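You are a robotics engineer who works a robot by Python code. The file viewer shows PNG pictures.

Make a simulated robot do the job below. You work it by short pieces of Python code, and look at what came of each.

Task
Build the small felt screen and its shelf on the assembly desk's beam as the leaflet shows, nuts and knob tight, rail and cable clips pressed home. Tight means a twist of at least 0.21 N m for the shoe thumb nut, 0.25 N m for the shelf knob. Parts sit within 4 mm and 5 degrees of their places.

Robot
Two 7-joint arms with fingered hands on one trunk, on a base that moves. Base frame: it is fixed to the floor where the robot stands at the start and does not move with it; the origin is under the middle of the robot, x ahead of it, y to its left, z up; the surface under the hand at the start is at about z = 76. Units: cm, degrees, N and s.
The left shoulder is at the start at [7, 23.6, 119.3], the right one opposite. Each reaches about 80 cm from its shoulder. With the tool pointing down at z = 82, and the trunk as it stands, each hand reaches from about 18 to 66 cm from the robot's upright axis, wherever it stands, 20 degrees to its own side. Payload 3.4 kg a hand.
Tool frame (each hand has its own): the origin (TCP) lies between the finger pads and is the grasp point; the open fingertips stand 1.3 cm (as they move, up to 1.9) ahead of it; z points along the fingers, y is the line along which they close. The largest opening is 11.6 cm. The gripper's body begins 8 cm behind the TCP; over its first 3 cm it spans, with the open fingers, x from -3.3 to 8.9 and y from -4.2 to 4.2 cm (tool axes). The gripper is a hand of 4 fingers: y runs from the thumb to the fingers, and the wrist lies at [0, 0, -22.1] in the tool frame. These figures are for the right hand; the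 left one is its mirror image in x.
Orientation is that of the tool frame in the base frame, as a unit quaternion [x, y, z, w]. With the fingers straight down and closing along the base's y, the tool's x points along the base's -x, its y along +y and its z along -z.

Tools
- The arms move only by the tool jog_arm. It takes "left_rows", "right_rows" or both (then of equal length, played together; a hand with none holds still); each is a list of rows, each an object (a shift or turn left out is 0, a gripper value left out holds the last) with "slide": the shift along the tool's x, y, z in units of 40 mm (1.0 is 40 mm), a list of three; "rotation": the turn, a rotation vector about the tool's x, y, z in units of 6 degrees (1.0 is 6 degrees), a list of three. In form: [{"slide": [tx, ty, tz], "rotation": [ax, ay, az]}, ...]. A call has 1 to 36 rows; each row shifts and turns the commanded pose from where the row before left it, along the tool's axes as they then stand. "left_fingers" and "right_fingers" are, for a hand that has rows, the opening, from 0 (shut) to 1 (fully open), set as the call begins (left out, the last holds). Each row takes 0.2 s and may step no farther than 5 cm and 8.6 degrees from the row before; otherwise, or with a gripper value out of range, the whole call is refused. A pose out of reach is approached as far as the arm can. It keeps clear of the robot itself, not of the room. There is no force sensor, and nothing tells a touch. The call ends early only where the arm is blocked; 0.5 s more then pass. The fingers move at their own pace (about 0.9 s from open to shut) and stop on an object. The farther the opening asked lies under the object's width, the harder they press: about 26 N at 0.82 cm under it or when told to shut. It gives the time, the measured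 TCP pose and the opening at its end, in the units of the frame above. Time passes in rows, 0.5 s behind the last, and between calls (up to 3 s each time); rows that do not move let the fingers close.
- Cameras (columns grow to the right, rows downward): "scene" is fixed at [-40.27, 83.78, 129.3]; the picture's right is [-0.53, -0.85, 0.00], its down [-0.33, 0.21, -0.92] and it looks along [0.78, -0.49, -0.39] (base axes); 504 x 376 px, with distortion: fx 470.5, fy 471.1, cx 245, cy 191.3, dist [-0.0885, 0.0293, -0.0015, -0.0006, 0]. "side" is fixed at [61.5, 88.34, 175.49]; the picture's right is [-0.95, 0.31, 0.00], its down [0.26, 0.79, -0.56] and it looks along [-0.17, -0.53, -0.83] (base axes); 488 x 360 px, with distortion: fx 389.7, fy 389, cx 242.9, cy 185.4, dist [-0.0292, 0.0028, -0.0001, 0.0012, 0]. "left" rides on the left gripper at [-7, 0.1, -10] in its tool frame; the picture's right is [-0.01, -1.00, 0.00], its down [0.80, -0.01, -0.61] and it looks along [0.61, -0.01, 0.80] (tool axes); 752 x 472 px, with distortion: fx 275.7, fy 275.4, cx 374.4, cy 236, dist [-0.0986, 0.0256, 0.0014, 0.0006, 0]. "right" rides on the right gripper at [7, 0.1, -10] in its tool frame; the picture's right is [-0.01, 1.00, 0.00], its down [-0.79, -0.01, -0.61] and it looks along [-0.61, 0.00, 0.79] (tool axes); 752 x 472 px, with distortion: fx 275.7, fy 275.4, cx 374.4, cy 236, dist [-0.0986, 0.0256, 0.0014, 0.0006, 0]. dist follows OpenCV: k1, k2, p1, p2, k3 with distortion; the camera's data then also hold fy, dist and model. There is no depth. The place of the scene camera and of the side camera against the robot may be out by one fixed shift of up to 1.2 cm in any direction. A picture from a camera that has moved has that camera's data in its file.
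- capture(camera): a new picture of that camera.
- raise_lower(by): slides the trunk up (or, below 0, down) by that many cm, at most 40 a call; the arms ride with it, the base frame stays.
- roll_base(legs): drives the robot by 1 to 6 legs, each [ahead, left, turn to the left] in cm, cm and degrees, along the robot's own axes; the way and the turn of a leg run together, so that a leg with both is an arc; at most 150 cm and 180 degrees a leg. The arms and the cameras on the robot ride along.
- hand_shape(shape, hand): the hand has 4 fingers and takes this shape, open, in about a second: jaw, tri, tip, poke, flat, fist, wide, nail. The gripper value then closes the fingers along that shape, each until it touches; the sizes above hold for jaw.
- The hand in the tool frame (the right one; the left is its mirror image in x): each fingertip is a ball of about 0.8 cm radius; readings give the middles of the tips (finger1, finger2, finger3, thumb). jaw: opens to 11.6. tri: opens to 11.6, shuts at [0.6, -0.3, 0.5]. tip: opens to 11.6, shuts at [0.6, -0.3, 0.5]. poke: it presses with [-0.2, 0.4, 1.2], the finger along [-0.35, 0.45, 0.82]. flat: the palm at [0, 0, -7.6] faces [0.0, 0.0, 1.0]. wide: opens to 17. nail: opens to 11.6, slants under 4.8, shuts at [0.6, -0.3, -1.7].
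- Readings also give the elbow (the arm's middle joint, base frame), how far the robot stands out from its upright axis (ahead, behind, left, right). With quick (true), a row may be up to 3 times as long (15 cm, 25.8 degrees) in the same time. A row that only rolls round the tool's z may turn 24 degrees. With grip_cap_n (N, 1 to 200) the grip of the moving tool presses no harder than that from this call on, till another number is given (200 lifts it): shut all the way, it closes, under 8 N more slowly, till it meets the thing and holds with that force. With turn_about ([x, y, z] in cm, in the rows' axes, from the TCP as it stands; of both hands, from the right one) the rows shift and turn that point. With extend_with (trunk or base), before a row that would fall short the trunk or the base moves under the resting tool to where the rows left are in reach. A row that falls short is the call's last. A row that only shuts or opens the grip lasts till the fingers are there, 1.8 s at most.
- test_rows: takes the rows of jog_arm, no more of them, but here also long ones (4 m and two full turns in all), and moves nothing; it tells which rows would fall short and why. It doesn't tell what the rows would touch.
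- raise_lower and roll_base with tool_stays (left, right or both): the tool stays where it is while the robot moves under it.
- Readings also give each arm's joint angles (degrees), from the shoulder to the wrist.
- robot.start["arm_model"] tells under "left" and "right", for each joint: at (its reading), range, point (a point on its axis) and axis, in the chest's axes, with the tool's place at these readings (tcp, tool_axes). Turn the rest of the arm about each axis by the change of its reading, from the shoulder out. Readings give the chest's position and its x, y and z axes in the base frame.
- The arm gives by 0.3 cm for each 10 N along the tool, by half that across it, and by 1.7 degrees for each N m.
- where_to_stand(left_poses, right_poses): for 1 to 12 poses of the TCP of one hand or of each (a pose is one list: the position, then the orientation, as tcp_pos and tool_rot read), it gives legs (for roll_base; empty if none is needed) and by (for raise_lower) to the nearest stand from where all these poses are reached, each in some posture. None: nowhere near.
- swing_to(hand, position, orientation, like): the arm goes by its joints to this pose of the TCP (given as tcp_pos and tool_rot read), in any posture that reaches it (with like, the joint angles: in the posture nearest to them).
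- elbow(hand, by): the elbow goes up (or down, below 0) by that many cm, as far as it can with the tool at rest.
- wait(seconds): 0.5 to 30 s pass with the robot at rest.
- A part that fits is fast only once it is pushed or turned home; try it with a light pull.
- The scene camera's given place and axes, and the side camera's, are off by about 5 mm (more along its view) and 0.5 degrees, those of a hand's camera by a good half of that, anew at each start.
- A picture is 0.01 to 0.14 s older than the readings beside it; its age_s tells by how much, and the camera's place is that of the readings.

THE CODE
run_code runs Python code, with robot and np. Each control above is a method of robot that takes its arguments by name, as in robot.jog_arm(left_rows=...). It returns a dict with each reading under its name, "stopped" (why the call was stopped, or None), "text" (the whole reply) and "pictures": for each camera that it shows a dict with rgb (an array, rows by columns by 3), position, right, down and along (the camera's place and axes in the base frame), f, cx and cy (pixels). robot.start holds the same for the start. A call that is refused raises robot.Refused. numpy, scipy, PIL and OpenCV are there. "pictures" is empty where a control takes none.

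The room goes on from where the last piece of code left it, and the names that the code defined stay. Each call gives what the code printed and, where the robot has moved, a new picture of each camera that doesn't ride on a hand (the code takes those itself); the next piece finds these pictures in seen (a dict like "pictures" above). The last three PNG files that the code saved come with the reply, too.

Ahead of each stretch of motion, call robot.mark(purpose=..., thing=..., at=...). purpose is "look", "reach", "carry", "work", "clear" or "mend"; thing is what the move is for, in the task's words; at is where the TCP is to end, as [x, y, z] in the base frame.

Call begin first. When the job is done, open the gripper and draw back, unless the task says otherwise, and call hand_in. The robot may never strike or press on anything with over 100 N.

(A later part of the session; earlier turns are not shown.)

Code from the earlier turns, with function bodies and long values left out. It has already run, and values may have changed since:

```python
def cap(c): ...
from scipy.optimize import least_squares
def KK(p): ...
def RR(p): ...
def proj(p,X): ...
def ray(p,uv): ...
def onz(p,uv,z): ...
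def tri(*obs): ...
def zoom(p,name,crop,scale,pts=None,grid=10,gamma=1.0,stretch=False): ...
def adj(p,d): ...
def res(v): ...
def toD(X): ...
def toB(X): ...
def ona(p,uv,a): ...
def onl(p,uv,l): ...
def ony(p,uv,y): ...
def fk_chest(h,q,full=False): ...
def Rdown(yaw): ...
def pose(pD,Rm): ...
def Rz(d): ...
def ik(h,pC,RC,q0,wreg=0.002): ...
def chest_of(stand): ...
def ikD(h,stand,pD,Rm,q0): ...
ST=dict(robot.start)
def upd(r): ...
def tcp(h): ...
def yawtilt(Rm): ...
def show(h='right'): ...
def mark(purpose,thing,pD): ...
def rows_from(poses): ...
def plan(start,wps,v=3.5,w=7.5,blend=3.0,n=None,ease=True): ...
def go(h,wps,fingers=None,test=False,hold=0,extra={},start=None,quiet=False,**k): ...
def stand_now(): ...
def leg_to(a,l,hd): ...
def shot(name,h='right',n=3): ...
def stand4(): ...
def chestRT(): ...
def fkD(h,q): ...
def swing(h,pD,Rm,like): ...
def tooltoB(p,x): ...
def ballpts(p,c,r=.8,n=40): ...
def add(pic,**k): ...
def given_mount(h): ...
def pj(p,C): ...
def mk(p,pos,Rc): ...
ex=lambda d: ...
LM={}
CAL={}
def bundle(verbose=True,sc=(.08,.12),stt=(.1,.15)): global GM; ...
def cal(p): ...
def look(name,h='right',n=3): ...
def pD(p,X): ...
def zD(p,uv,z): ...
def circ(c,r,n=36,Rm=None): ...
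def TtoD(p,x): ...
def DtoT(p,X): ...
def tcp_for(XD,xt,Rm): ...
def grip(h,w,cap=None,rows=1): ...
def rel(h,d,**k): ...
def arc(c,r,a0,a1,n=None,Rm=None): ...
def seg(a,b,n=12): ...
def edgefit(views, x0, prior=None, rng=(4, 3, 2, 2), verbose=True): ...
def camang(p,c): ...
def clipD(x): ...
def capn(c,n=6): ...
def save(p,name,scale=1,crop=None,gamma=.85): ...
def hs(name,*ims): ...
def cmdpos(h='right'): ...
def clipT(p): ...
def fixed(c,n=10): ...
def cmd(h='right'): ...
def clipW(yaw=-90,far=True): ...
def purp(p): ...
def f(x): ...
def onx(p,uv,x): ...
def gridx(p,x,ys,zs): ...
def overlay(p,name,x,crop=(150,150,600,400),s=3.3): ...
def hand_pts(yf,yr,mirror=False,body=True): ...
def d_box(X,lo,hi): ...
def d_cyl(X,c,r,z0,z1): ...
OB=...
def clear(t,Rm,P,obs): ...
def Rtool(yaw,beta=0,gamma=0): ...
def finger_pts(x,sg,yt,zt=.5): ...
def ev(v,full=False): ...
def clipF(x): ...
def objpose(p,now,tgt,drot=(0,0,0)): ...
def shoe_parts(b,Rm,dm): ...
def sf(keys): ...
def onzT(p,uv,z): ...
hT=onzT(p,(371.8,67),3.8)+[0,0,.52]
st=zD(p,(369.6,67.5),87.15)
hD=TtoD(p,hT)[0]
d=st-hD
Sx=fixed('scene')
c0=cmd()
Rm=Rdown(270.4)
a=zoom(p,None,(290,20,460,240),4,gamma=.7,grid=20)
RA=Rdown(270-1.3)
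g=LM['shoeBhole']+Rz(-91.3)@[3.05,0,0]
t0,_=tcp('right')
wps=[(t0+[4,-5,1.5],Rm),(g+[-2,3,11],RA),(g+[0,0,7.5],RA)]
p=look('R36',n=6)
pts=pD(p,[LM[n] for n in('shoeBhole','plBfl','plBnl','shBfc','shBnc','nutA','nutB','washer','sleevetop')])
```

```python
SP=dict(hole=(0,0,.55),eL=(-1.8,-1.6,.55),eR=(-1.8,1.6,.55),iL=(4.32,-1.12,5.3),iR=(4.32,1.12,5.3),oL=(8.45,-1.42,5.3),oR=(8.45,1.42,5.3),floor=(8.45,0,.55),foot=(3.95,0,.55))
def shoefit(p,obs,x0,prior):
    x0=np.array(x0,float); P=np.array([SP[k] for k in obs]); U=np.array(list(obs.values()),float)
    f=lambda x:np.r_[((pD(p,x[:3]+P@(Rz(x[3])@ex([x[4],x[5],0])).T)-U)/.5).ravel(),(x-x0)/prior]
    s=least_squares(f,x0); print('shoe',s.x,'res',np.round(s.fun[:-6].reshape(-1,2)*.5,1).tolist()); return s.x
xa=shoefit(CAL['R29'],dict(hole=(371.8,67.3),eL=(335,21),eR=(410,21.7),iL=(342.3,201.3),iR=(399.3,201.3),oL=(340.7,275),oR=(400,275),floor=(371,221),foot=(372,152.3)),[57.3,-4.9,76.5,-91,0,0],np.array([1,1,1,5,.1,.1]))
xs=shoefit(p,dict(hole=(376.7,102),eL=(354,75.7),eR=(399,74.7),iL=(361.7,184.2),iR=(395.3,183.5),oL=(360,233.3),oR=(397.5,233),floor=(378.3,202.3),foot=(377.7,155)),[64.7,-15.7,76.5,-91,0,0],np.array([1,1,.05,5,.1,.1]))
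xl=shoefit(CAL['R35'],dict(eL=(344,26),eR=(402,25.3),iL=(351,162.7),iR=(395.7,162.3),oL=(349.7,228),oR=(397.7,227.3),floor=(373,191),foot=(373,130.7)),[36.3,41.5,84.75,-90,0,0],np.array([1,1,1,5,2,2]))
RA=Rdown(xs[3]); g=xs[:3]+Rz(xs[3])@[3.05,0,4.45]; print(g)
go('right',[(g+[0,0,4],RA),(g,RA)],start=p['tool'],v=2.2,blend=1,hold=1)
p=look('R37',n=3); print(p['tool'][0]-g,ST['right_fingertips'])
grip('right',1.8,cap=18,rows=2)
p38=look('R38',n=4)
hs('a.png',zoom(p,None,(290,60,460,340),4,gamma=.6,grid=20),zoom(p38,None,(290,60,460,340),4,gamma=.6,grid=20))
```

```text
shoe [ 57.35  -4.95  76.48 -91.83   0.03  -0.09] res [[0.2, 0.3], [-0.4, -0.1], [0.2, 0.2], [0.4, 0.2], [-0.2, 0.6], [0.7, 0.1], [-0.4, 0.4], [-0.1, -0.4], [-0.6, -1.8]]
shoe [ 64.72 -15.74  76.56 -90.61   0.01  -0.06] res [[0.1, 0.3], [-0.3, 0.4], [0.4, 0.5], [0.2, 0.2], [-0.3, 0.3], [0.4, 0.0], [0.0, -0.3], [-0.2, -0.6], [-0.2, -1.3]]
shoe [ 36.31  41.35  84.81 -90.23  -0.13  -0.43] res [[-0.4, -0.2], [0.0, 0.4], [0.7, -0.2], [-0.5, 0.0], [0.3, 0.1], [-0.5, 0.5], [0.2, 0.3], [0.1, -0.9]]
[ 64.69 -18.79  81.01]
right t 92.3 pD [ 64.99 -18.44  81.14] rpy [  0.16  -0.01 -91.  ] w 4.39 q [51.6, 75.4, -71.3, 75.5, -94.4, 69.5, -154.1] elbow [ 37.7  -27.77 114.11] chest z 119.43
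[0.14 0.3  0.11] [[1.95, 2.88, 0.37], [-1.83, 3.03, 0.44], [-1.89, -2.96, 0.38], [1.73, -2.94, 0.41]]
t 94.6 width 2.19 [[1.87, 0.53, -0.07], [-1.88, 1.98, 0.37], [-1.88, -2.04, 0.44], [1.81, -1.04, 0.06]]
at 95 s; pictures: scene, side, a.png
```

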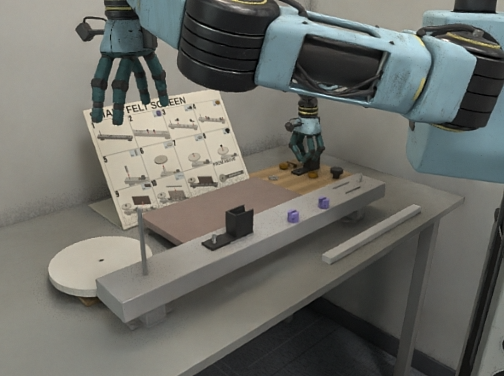

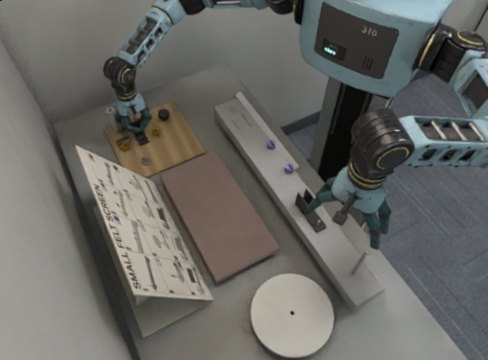

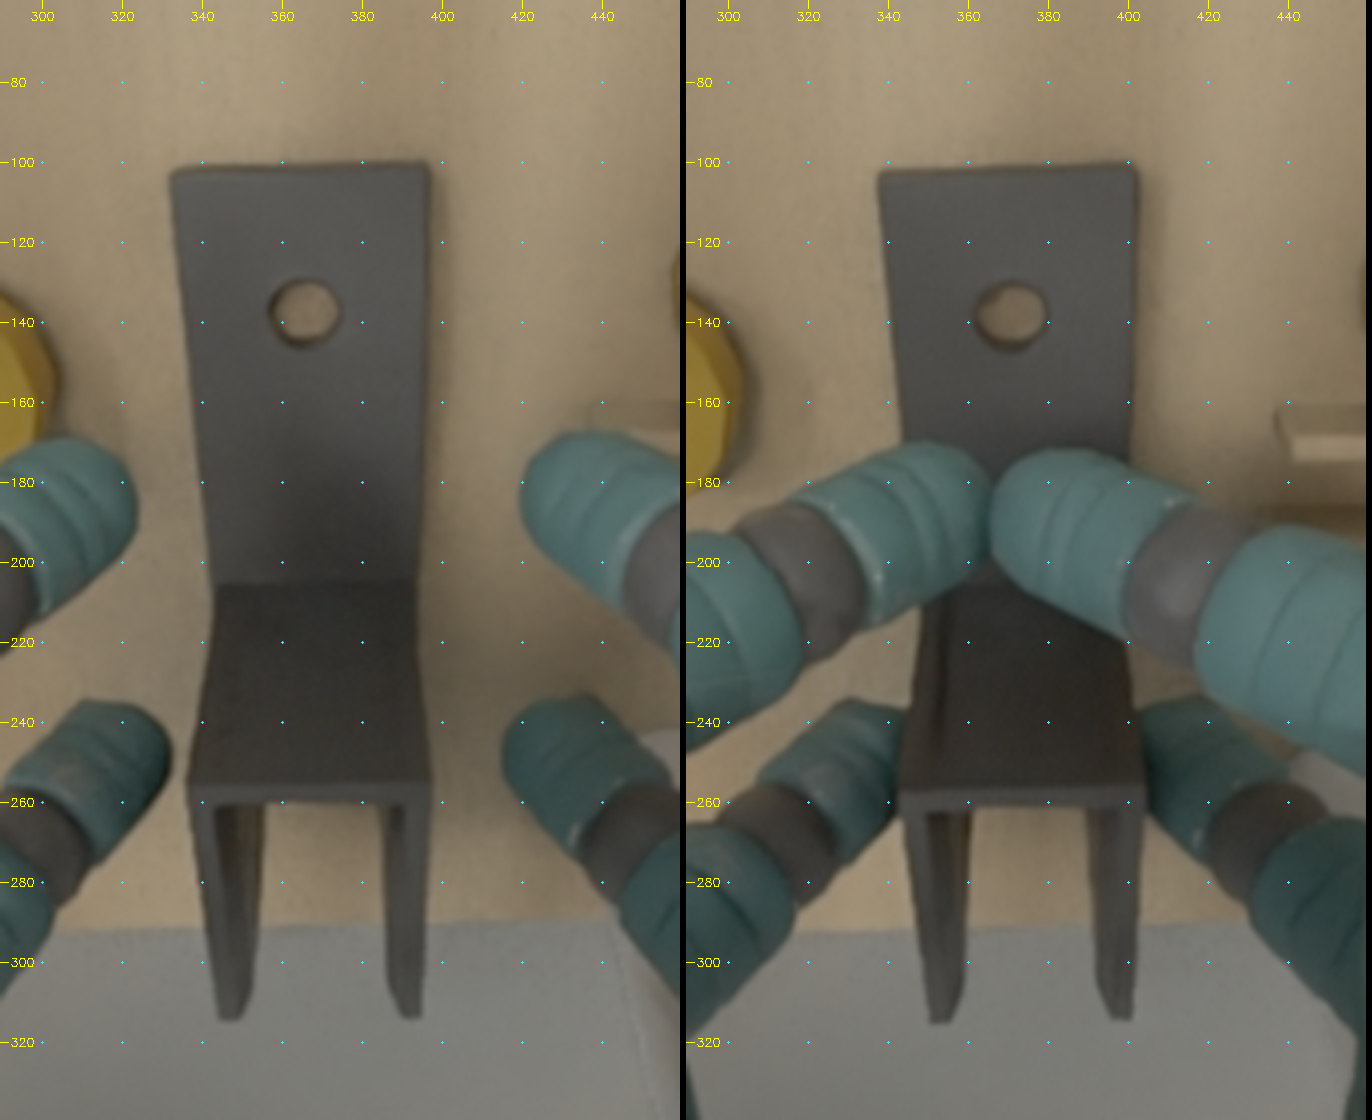

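```python
hT=onzT(p38,(371,138.3),4.0)+[0,0,.55]; print(hT, DtoT(p38,xs[:3]))
RR_=Rdown(89.3); g=tcp_for([36.29,-5.63,88.5],hT,RR_)
mark('carry','shoe',g-[0,0,3.7])
r=upd(robot.raise_lower(by=14.0)); show()
t0=cmd(); Rm=tcp('right')[1]
wps=[((t0+g)/2+[0,0,1.5],Rdown(179)),(g+[0,0,.8],RR_),(g,RR_)]
go('right',wps,start=(t0,Rm),test=True,w=8.3,blend=1)
go('right',wps,start=(t0,Rm),w=8.3,blend=1,hold=1)
p=look('R39',n=8); print(p['tool'][0]-g,cmd()-g,ST['right_fingertips'])
hs('a.png',zoom(p,None,(290,60,460,340),4,gamma=.7,grid=20),zoom(p,None,(345,110,400,165),16,gamma=.7,grid=5,pts=pD(p,circ(LM['studRtop'],.35,8))))
```

```text
[ 2.8  -0.03  4.55] [ 2.73 -0.14  4.54]
right t 96.8 pD [ 65.07 -18.53  94.86] rpy [  0.16  -0.01 -91.  ] w 2.18 q [53.7, 75.8, -73.9, 75.6, -93.7, 69.2, -154.1] elbow [ 37.64 -27.96 128.11] chest z 133.13
every row is in reach
right fingertips at the last pose, as now bent (base frame): [[36.1, 2.1, 93.4], [33.8, 5.6, 92.8], [37.7, 6.3, 92.7], [37.4, 2.5, 93.1]]
right t 102.2 pD [36.28 -2.96 93.27] rpy [ 0.09  0.07 89.74] w 2.18 q [35.8, 82.4, -82.2, 140.2, -131.9, 68.0, 91.7] elbow [ 34.72 -30.59 128.63] chest z 133.64
[-0.02 -0.1   0.26] [-0.1  -0.04  0.14] [[1.87, 0.39, -0.13], [-1.88, 1.98, 0.37], [-1.88, -2.04, 0.44], [1.81, -1.04, 0.06]]
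at 102 s; pictures: scene, side, a.png
```

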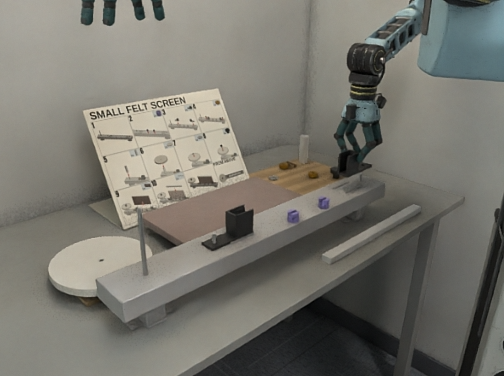

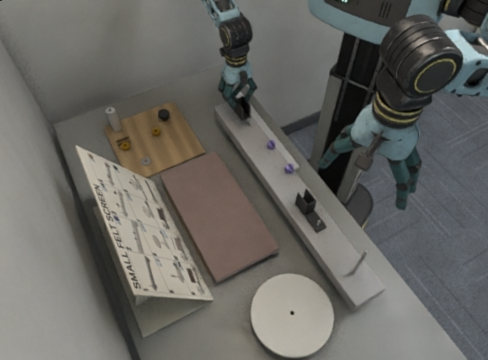

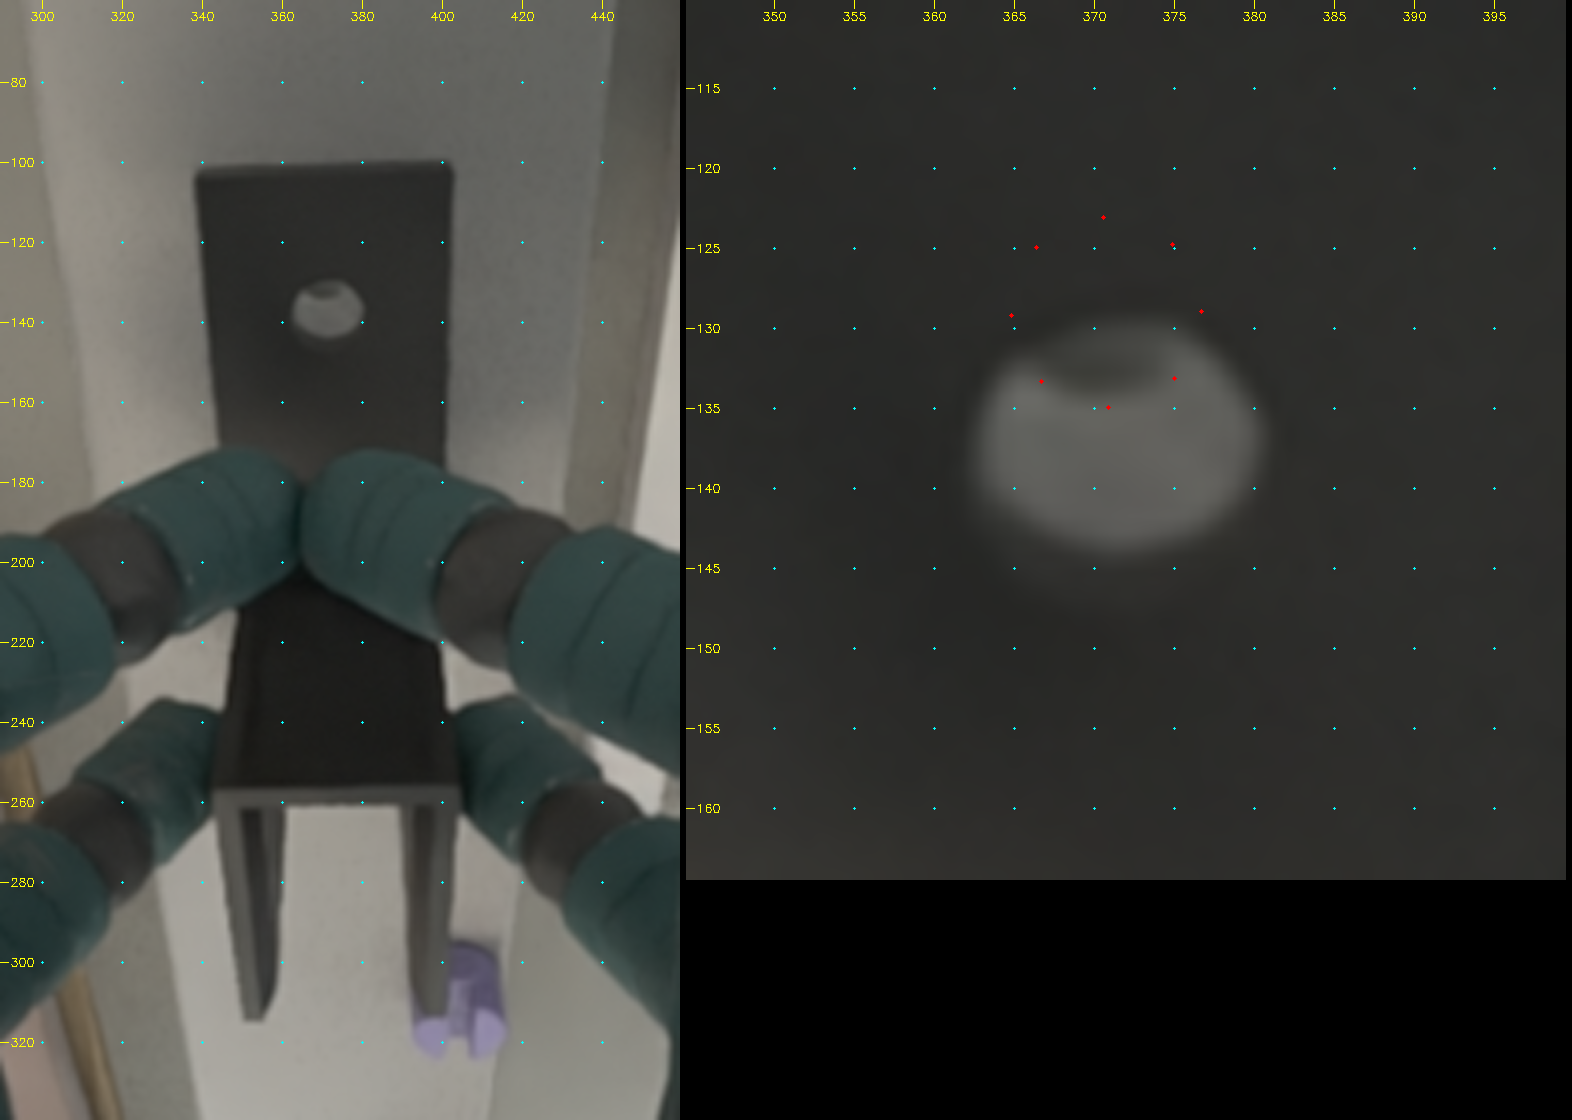

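```python
xs2=shoefit(p,dict(hole=(371.5,138),eL=(338,103.5),eR=(403,101.3),iL=(349.5,261.3),iR=(397,260.7),oL=(350.5,315),oR=(401,314.3)),list(TtoD(p,hT)[0])+[90,0,0],np.array([1,1,.2,5,2,2]))
hT=DtoT(p,xs2[:3]); st=zD(p,(370.3,128.5),87.19); print(hT,st)
w=objpose(p,xs2[:3],st+[0,0,.3],(0,0,90-xs2[3]))
go('right',[w],start=(cmd(),p['tool'][1]),n=4,hold=1)
p=look('R40',n=8); print(p['tool'][0]-w[0],TtoD(p,hT))
hs('a.png',zoom(p,None,(290,60,460,340),3,gamma=.7,grid=20),zoom(p,None,(350,118,395,158),20,gamma=.6,grid=5,stretch=True,pts=pD(p,circ(st,.35,8))))
```

```text
shoe [36.23 -5.74 88.77 90.82  0.91 -0.11] res [[0.1, 0.3], [-0.2, -0.2], [0.1, -0.1], [0.2, 0.0], [-0.1, -0.2], [0.2, 0.0], [-0.3, 0.1]]
[2.8  0.01 4.55] [36.32 -5.67 87.19]
right t 103.6 pD [36.3  -2.85 92.05] rpy [ 0.34  0.13 88.84] w 2.18 q [34.9, 80.6, -82.7, 137.8, -133.0, 67.2, 92.6] elbow [ 34.84 -30.12 127.57] chest z 133.64
[-0.06  0.   -0.03] [[36.25 -5.66 87.46]]
at 104 s; pictures: scene, side, a.png
```

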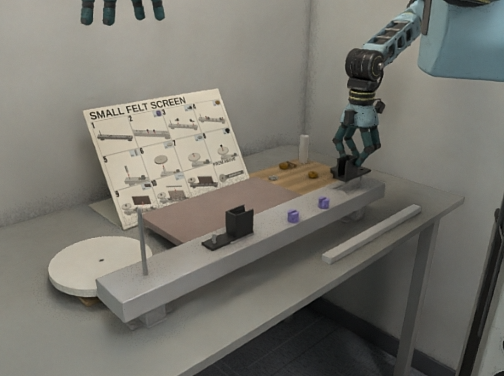

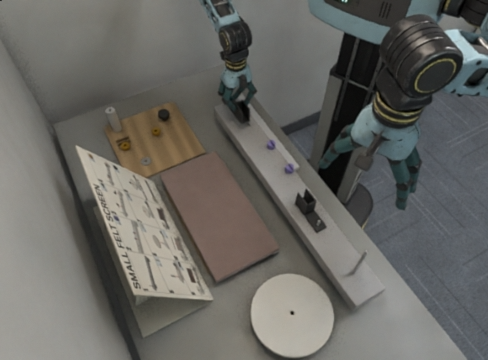

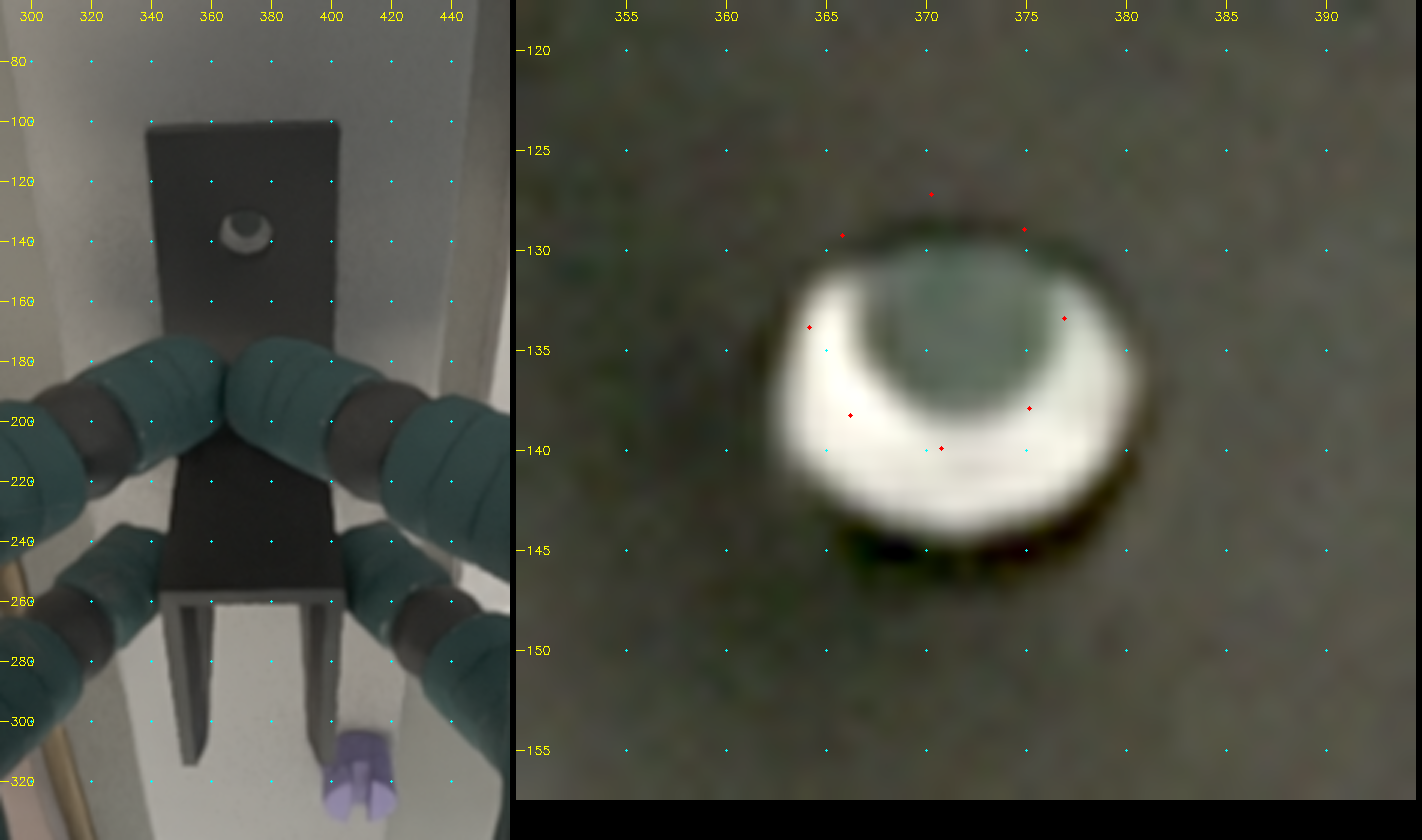

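```python
st=zD(p,(371.7,133.5),87.19); d=st-TtoD(p,hT)[0]; print(d)
rel('right',[d[0],d[1],-2.82],v=.8,hold=1); print(cmd(),ST['right_fingertips'])
p=look('R41',n=8); print(TtoD(p,hT))
Sx=fixed('scene')
hs('b.png',zoom(p,None,(290,60,460,340),3.5,gamma=.7,grid=20),zoom(Sx,None,(320,150,385,200),14,gamma=.7))
```

```text
[ 0.   -0.01 -0.27]
right t 105.2 pD [36.31 -2.89 89.28] rpy [ 0.25  0.06 88.84] w 2.18 q [32.6, 77.4, -84.0, 133.1, -136.2, 64.6, 92.7] elbow [ 35.31 -29.32 126.59] chest z 133.64
[36.4  -2.86 89.21] [[1.87, 0.39, -0.13], [-1.88, 1.98, 0.37], [-1.88, -2.04, 0.44], [1.81, -1.04, 0.06]]
[[36.2  -5.66 84.69]]
at 105 s; pictures: scene, side, b.png
```

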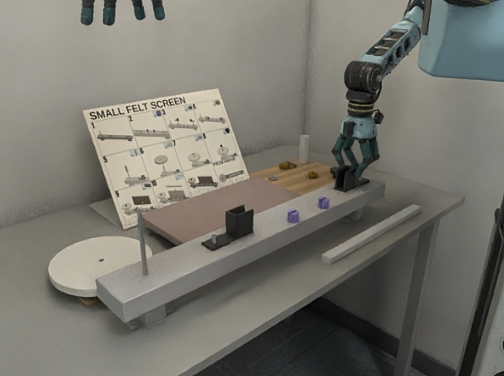

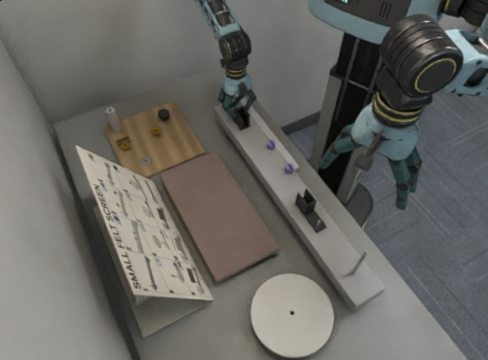

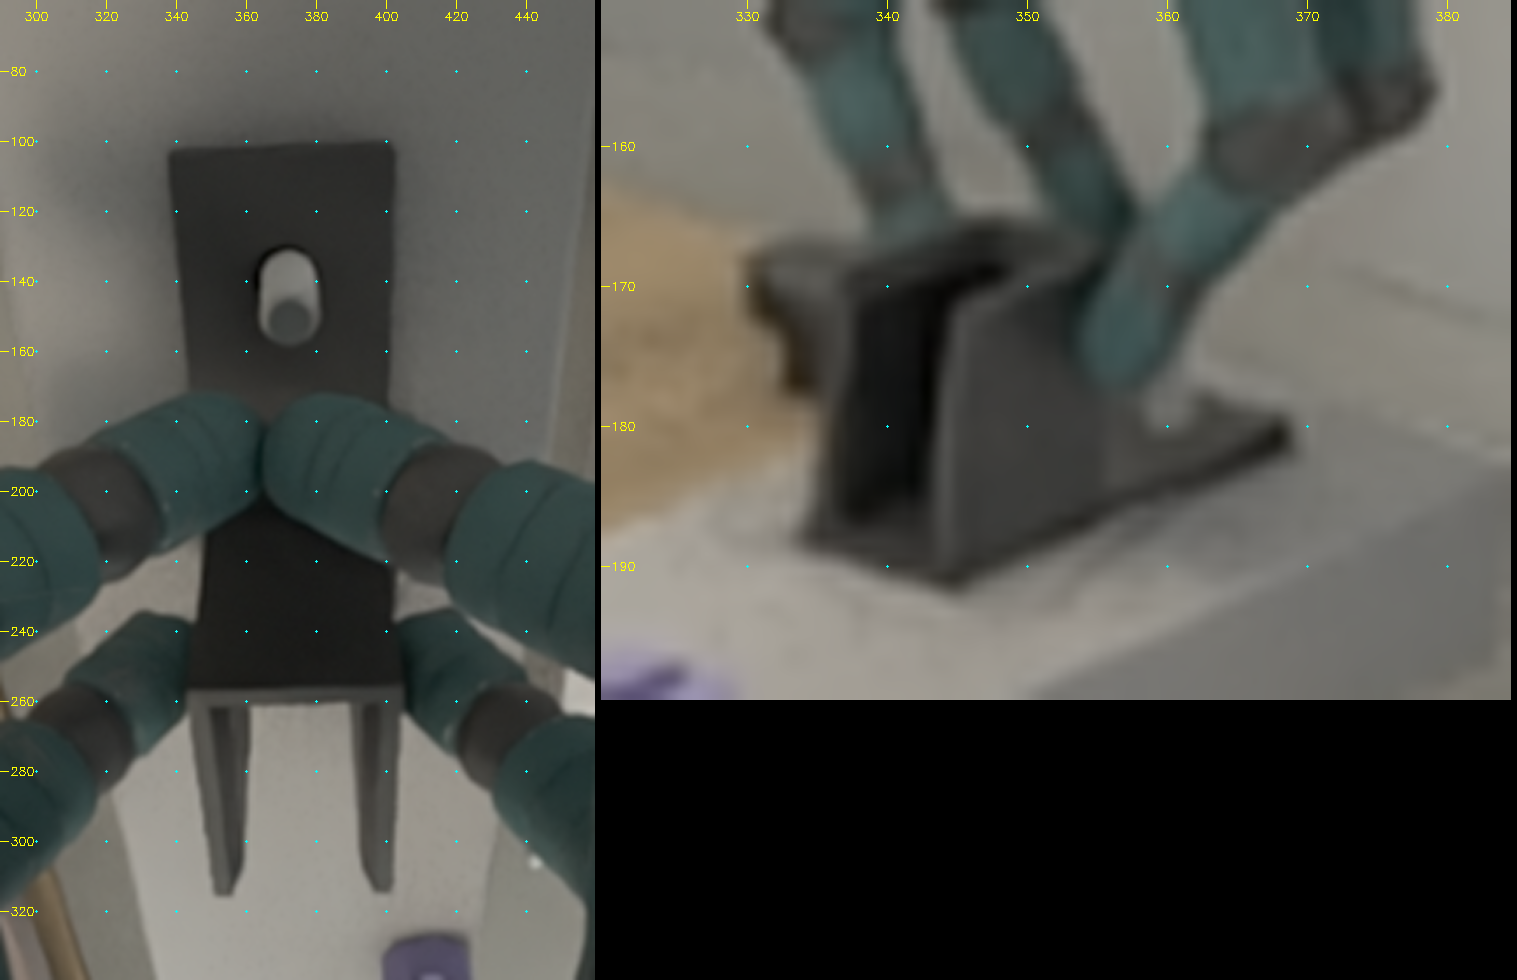

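```python
for k in('shoeA','shoeB','shoeBp'): OB.pop(k)
OB['tray']=lambda X:X[...,2]-76.5
for yaw in(120,135,150,165,180):
    Rm=Rdown(yaw);t=tcp_for([59.79,-16.27,77.75],[1.9,0,.45],Rm);print(yaw,{k:round(v,2) for k,v in clear(t,Rm,np.vstack([hand_pts(2.8,2.8),hand_pts(2,.5)]),['knob','sleeve','tray','ribs']).items()})
mark('clear','shoe',[36.4,-2.9,94])
c0=cmd(); Rm=Rdown(88.9)
go('right',[(c0+[0,0,.1],Rm),(c0+[0,0,4.5],Rm)],start=(c0,Rm),fingers=4.0/11.6,extra={'grip_cap_n':200},n=6,blend=.1)
p=look('R42',n=4); a=zoom(p,None,(290,60,460,300),4,gamma=.7,grid=20)
RN=Rdown(150); g=tcp_for([59.79,-16.27,77.75],[1.9,0,.45],RN)
mark('reach','shoe thumb nut',g)
t0=cmd()
wps=[(t0+[7,-3,0.5],Rdown(112)),(g+[0,0,9],RN),(g+[0,0,5],RN)]
go('right',wps+[(g,RN)],start=(t0,Rm),test=True,blend=4)
go('right',wps,start=(t0,Rm),blend=4,hold=1)
p=look('R43',n=6)
def nutW(p,z1=1.5,r=1.45):
    def f(x):
        b=np.array(x[:3]);an=camang(p,b);return [arc(b+[0,0,z1],r,an+80,an+280),arc(b+[0,0,z1],.42,0,345,14),arc(b,r,an-70,an+70)]
    return f
x=edgefit([(p,nutW(p))],[59.79,-16.27,76.5],prior=[1,1,.05])
hs('a.png',a,zoom(p,None,(320,90,440,230),6.5,gamma=.7,pts=pD(p,np.vstack(nutW(p)(x)))))
```

```text
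120 {'knob': 0.68, 'sleeve': 6.06, 'tray': 0.1, 'ribs': 5.59}
135 {'knob': 0.41, 'sleeve': 5.88, 'tray': 0.1, 'ribs': 6.46}
150 {'knob': 0.65, 'sleeve': 5.89, 'tray': 0.1, 'ribs': 7.32}
165 {'knob': -0.28, 'sleeve': 6.02, 'tray': 0.1, 'ribs': 7.99}
180 {'knob': -0.87, 'sleeve': 6.65, 'tray': 0.1, 'ribs': 8.06}
right t 106.8 pD [36.45 -2.87 93.7 ] rpy [ 0.34  0.13 88.84] w 4.03 q [35.4, 82.6, -80.5, 140.6, -130.6, 68.7, 92.2] elbow [ 34.48 -30.4  128.85] chest z 133.64
every row is in reach
right fingertips at the last pose, as now bent (base frame): [[60.8, -7.3, 77.6], [57.2, -6.1, 77.7], [59.1, -0.7, 77.6], [62.6, -2.0, 77.7]]
right t 109.8 pD [ 58.14 -15.48  83.24] rpy [  0.15  -0.21 149.33] w 4.05 q [43.6, 71.3, -83.1, 80.0, -99.2, 51.0, -22.8] elbow [ 37.55 -26.93 125.05] chest z 133.03
fit [59.791, -16.338, 76.47] sd [0.014, 0.01, 0.04] med px 0.12
at 110 s; pictures: scene, side, a.png
```

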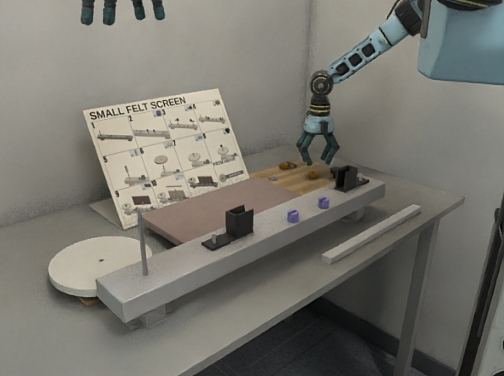

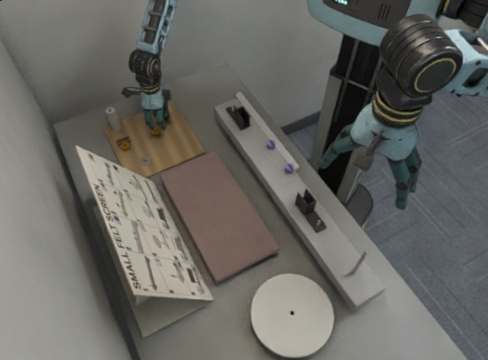

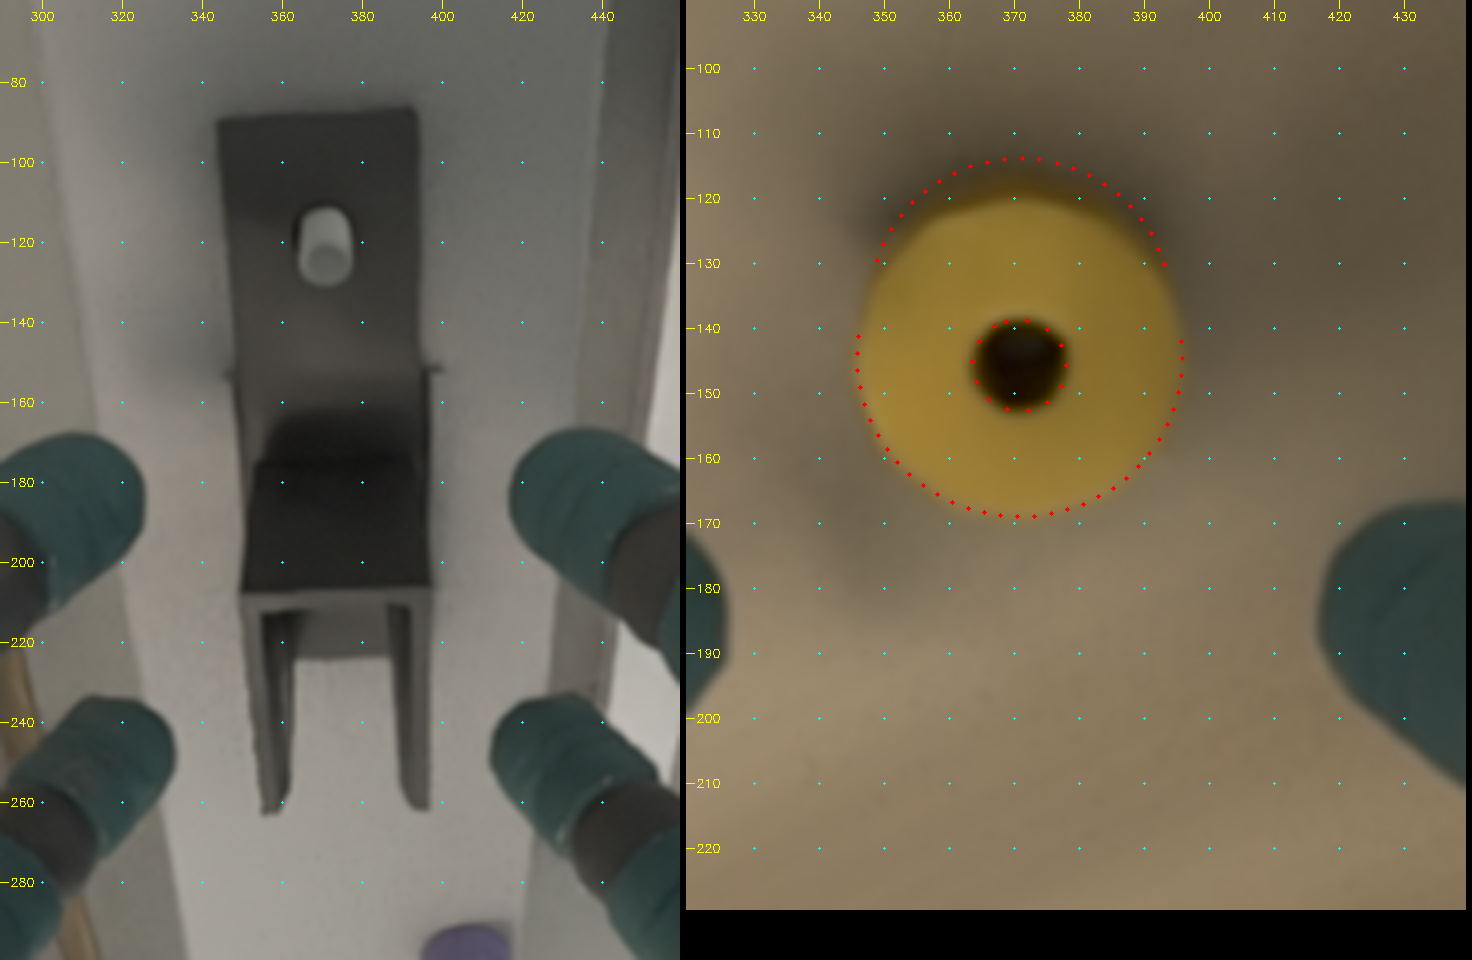

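```python
g=tcp_for([x[0],x[1],77.68],[1.87,0,.45],RN)
c0=cmd(); print(c0,p['tool'][0])
go('right',[(g+[0,0,2.5],RN),(g,RN)],start=(c0,p['tool'][1]),v=1.8,blend=1,hold=1)
pa=look('R44',n=3); print(pa['tool'][0]-g,cmd()-g,ST['right_fingertips'])
grip('right',1.9,cap=14,rows=2)
pb=look('R45',n=3)
mark('carry','shoe thumb nut',[36.3,-7.5,88.7])
rel('right',[0,0,2.5],v=1.2); print(ST['right_fingertips'])
p=look('R46',n=6)
hs('a.png',*[zoom(q,None,(315,130,435,260),4.3,gamma=.6) for q in(pa,pb,p)])
```

```text
[ 58.09 -15.43  83.08] [ 58.11 -15.4   83.3 ]
right t 111.3 pD [ 58.19 -15.22  78.26] rpy [ -0.11  -0.02 150.38] w 4.05 q [39.9, 63.2, -83.7, 68.5, -97.6, 45.9, -27.8] elbow [ 37.97 -24.63 122.05] chest z 133.03
[-0.07  0.18  0.11] [-0.02  0.06  0.04] [[1.87, 2.73, 0.44], [-1.9, 2.79, 0.45], [-1.95, -2.89, 0.51], [1.85, -2.87, 0.4]]
t 112.6 width 2.36 [[1.96, 1.96, 0.46], [-1.89, 0.61, -0.03], [-1.89, -0.63, -0.07], [1.86, -1.96, 0.45]]
right t 114.3 pD [ 58.26 -15.3   80.75] rpy [ -0.11  -0.02 150.38] w 2.25 q [41.4, 67.3, -83.1, 74.3, -98.5, 48.3, -25.9] elbow [ 37.98 -26.08 123.57] chest z 133.03
[[1.96, 1.96, 0.46], [-1.89, 0.61, -0.03], [-1.89, -0.63, -0.07], [1.86, -1.96, 0.45]]
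at 114 s; pictures: scene, side, a.png
```

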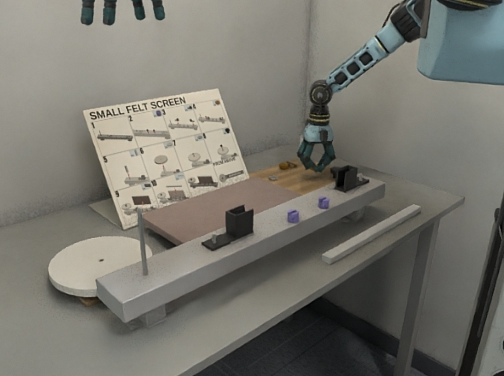

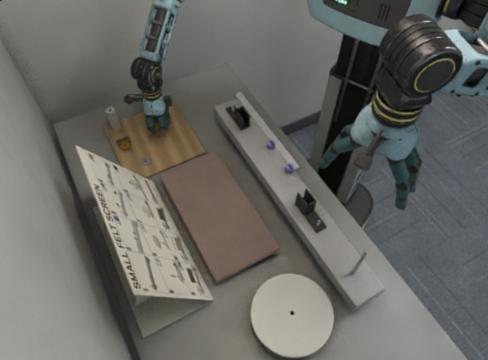

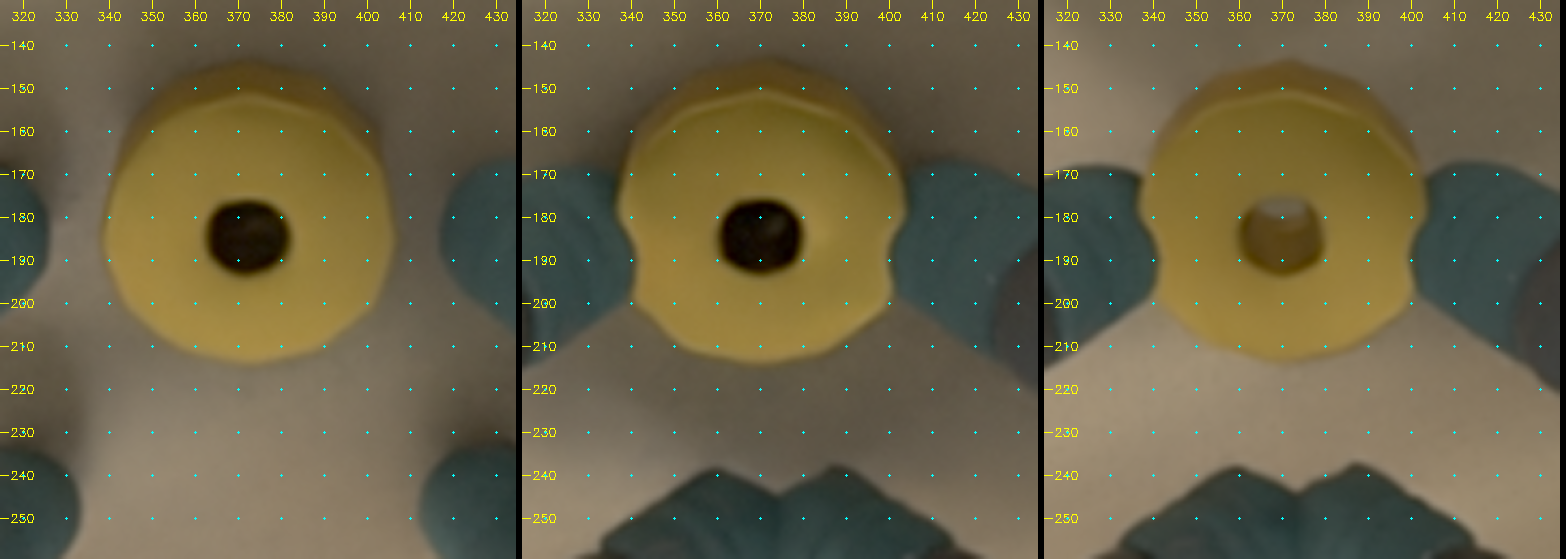

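```python
def nutF(p,sides=True):
    def f(x):  # top centre, tilts (desk axes)
        b=np.array(x[:3]);an=camang(p,b);Rm=ex([x[3],x[4],0])
        return [arc(b,1.43,an+125,an+235,Rm=Rm),arc(b,1.43,an-60,an+60,Rm=Rm),arc(b,.41,0,345,14,Rm=Rm),arc(b+Rm@[0,0,-1.0],1.43,an-60,an+60,Rm=Rm)]
    return f
for q,z in((pa,78.02),(pb,78.02),(p,80.52)):
    x=edgefit([(q,nutF(q))],list(zD(q,(371,184.5),z))+[0,0],prior=[1,1,.5,3,3]); print(DtoT(q,x[:3]),DtoT(q,zD(q,(370,184.5),z)))
nT=onzT(p,(370,184.5),.2); print(nT)
RN=Rdown(318); g=tcp_for([36.30,-5.67,87.19+1.5+5.2],nT,RN)
c0=cmd(); Rm=Rdown(150)
wps=[(c0+[-1,0,7],Rdown(175)),(g+[5,-2,0.5],Rdown(270)),(g,RN)]
go('right',wps+[(g-[0,0,7],RN)],start=(c0,Rm),test=True,w=8.3,blend=4)
go('right',wps,start=(c0,Rm),w=8.3,blend=4,hold=1)
p=look('R47',n=8); print(p['tool'][0]-g,cmd()-g)
zoom(p,'a.png',(270,0,480,260),5.5,gamma=.7,pts=pD(p,circ([36.3,-5.67,87.19],.3,8)))
```

```text
fit [59.905, -16.298, 78.242, 0.907, -1.169] sd [0.012, 0.008, 0.03, 0.628, 0.442] med px 0.13
[ 2.1   0.04 -0.01] [ 2.01 -0.07  0.21]
fit [60.003, -16.241, 78.318, 0.734, 0.573] sd [0.013, 0.009, 0.035, 0.674, 0.555] med px 0.25
[ 2.17 -0.06 -0.11] [ 2.02 -0.07  0.19]
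fit [60.045, -16.25, 80.657, 1.819, 2.946] sd [0.011, 0.009, 0.03, 0.621, 0.489] med px 0.26
[ 2.1  -0.07  0.06] [ 2.02 -0.07  0.2 ]
[ 2.02 -0.07  0.2 ]
every row is in reach
right fingertips at the last pose, as now bent (base frame): [[37.8, 2.8, 86.7], [40.4, -0.3, 87.1], [39.8, -1.3, 87.1], [35.8, -0.6, 86.7]]
right t 119.4 pD [37.86 -7.12 94.03] rpy [ -0.03   0.11 -41.94] w 2.18 q [35.8, 93.6, -80.7, 140.9, -126.1, 61.0, -145.2] elbow [ 32.4  -32.06 132.42] chest z 133.16
[ 0.03 -0.18  0.01] [-0.05 -0.18  0.03]
at 119 s; pictures: scene, side, a.png
```

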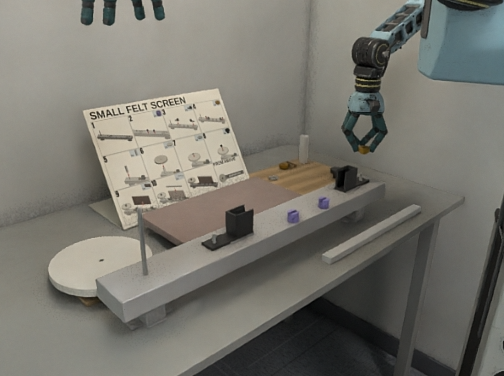

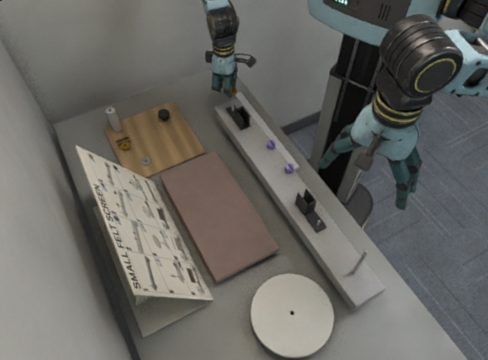

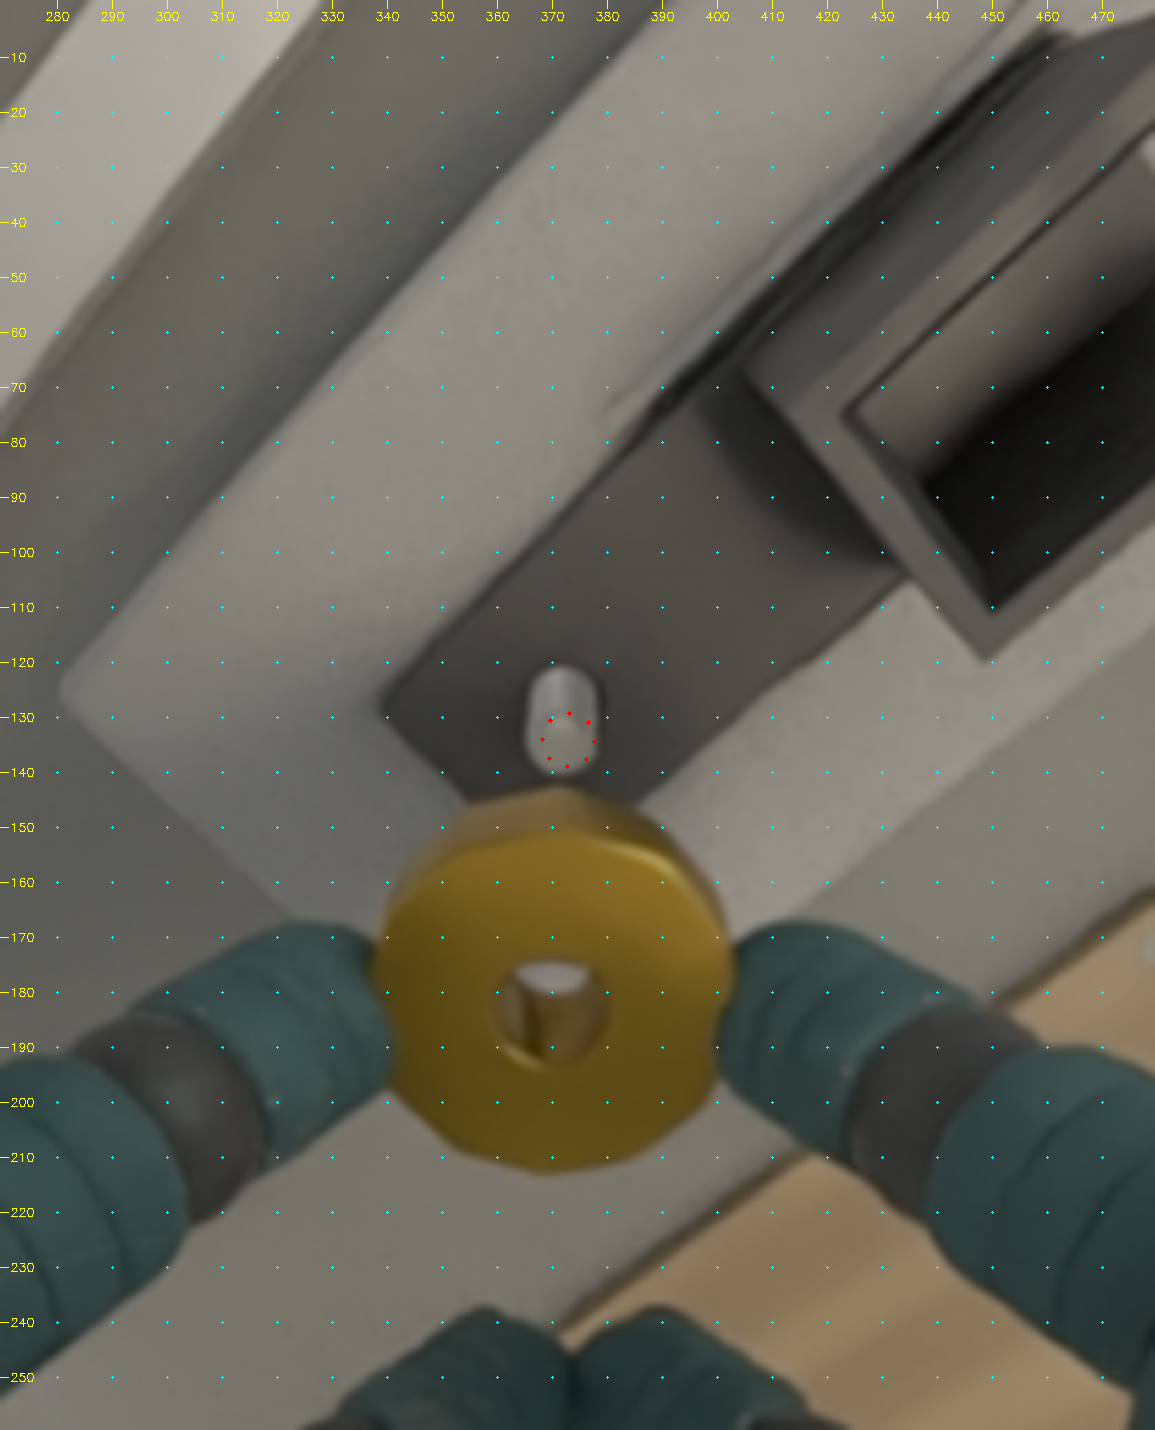

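```python
nT=onzT(p,(370,184.2),.2); print(nT, pD(p,TtoD(p,[nT+[-.41,0,1.5],nT+[-.41,0,0],nT+[.41,0,0]])))
st=zD(p,(371.7,134.7),87.19); print('stud',st,'nut',TtoD(p,nT+[0,0,1.5]))
SR=dict(c1=toD(onz(p,(448.8,120),90.02)),c2=toD(onz(p,(423,74.7),90.02)),c3=toD(onz(p,(450,111.5),90.02)),c4=zD(p,(338.3,128.5),85.27)); print(SR)
g=tcp_for(st+[0,0,.3],nT+[0,0,1.5],RN); c0=cmd()
go('right',[(g+[0,0,2.5],RN),(g,RN)],start=(c0,RN),v=1.4,blend=1,hold=1)
p=look('R48',n=8); print(p['tool'][0]-g,cmd()-g)
pts=pD(p,list(SR.values())); print(pts)
zoom(p,'a.png',(270,0,560,260),5,gamma=.7,pts=np.vstack([pts,pD(p,circ(st,.3,8))]))
```

```text
[ 2.03 -0.07  0.2 ] [[370.46 177.78]
 [370.19 192.72]
 [369.8  175.35]]
stud [36.28 -5.75 87.19] nut [[36.32 -5.84 92.4 ]]
{'c1': array([37.75, -1.72, 90.02]), 'c2': array([35.19, -1.43, 90.02]), 'c3': array([37.44, -1.44, 90.02]), 'c4': array([34.82, -7.53, 85.27])}
right t 121.1 pD [37.79 -7.03 89.33] rpy [ -0.03   0.11 -41.94] w 2.18 q [31.8, 86.6, -83.6, 133.2, -133.0, 57.4, -142.9] elbow [ 33.64 -31.37 129.29] chest z 133.16
[-0.05 -0.1   0.1 ] [ 0.01  0.   -0.07]
[[479.76 155.29]
 [447.23  93.86]
 [482.21 144.17]
 [330.33 154.36]]
at 121 s; pictures: scene, side, a.png
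```

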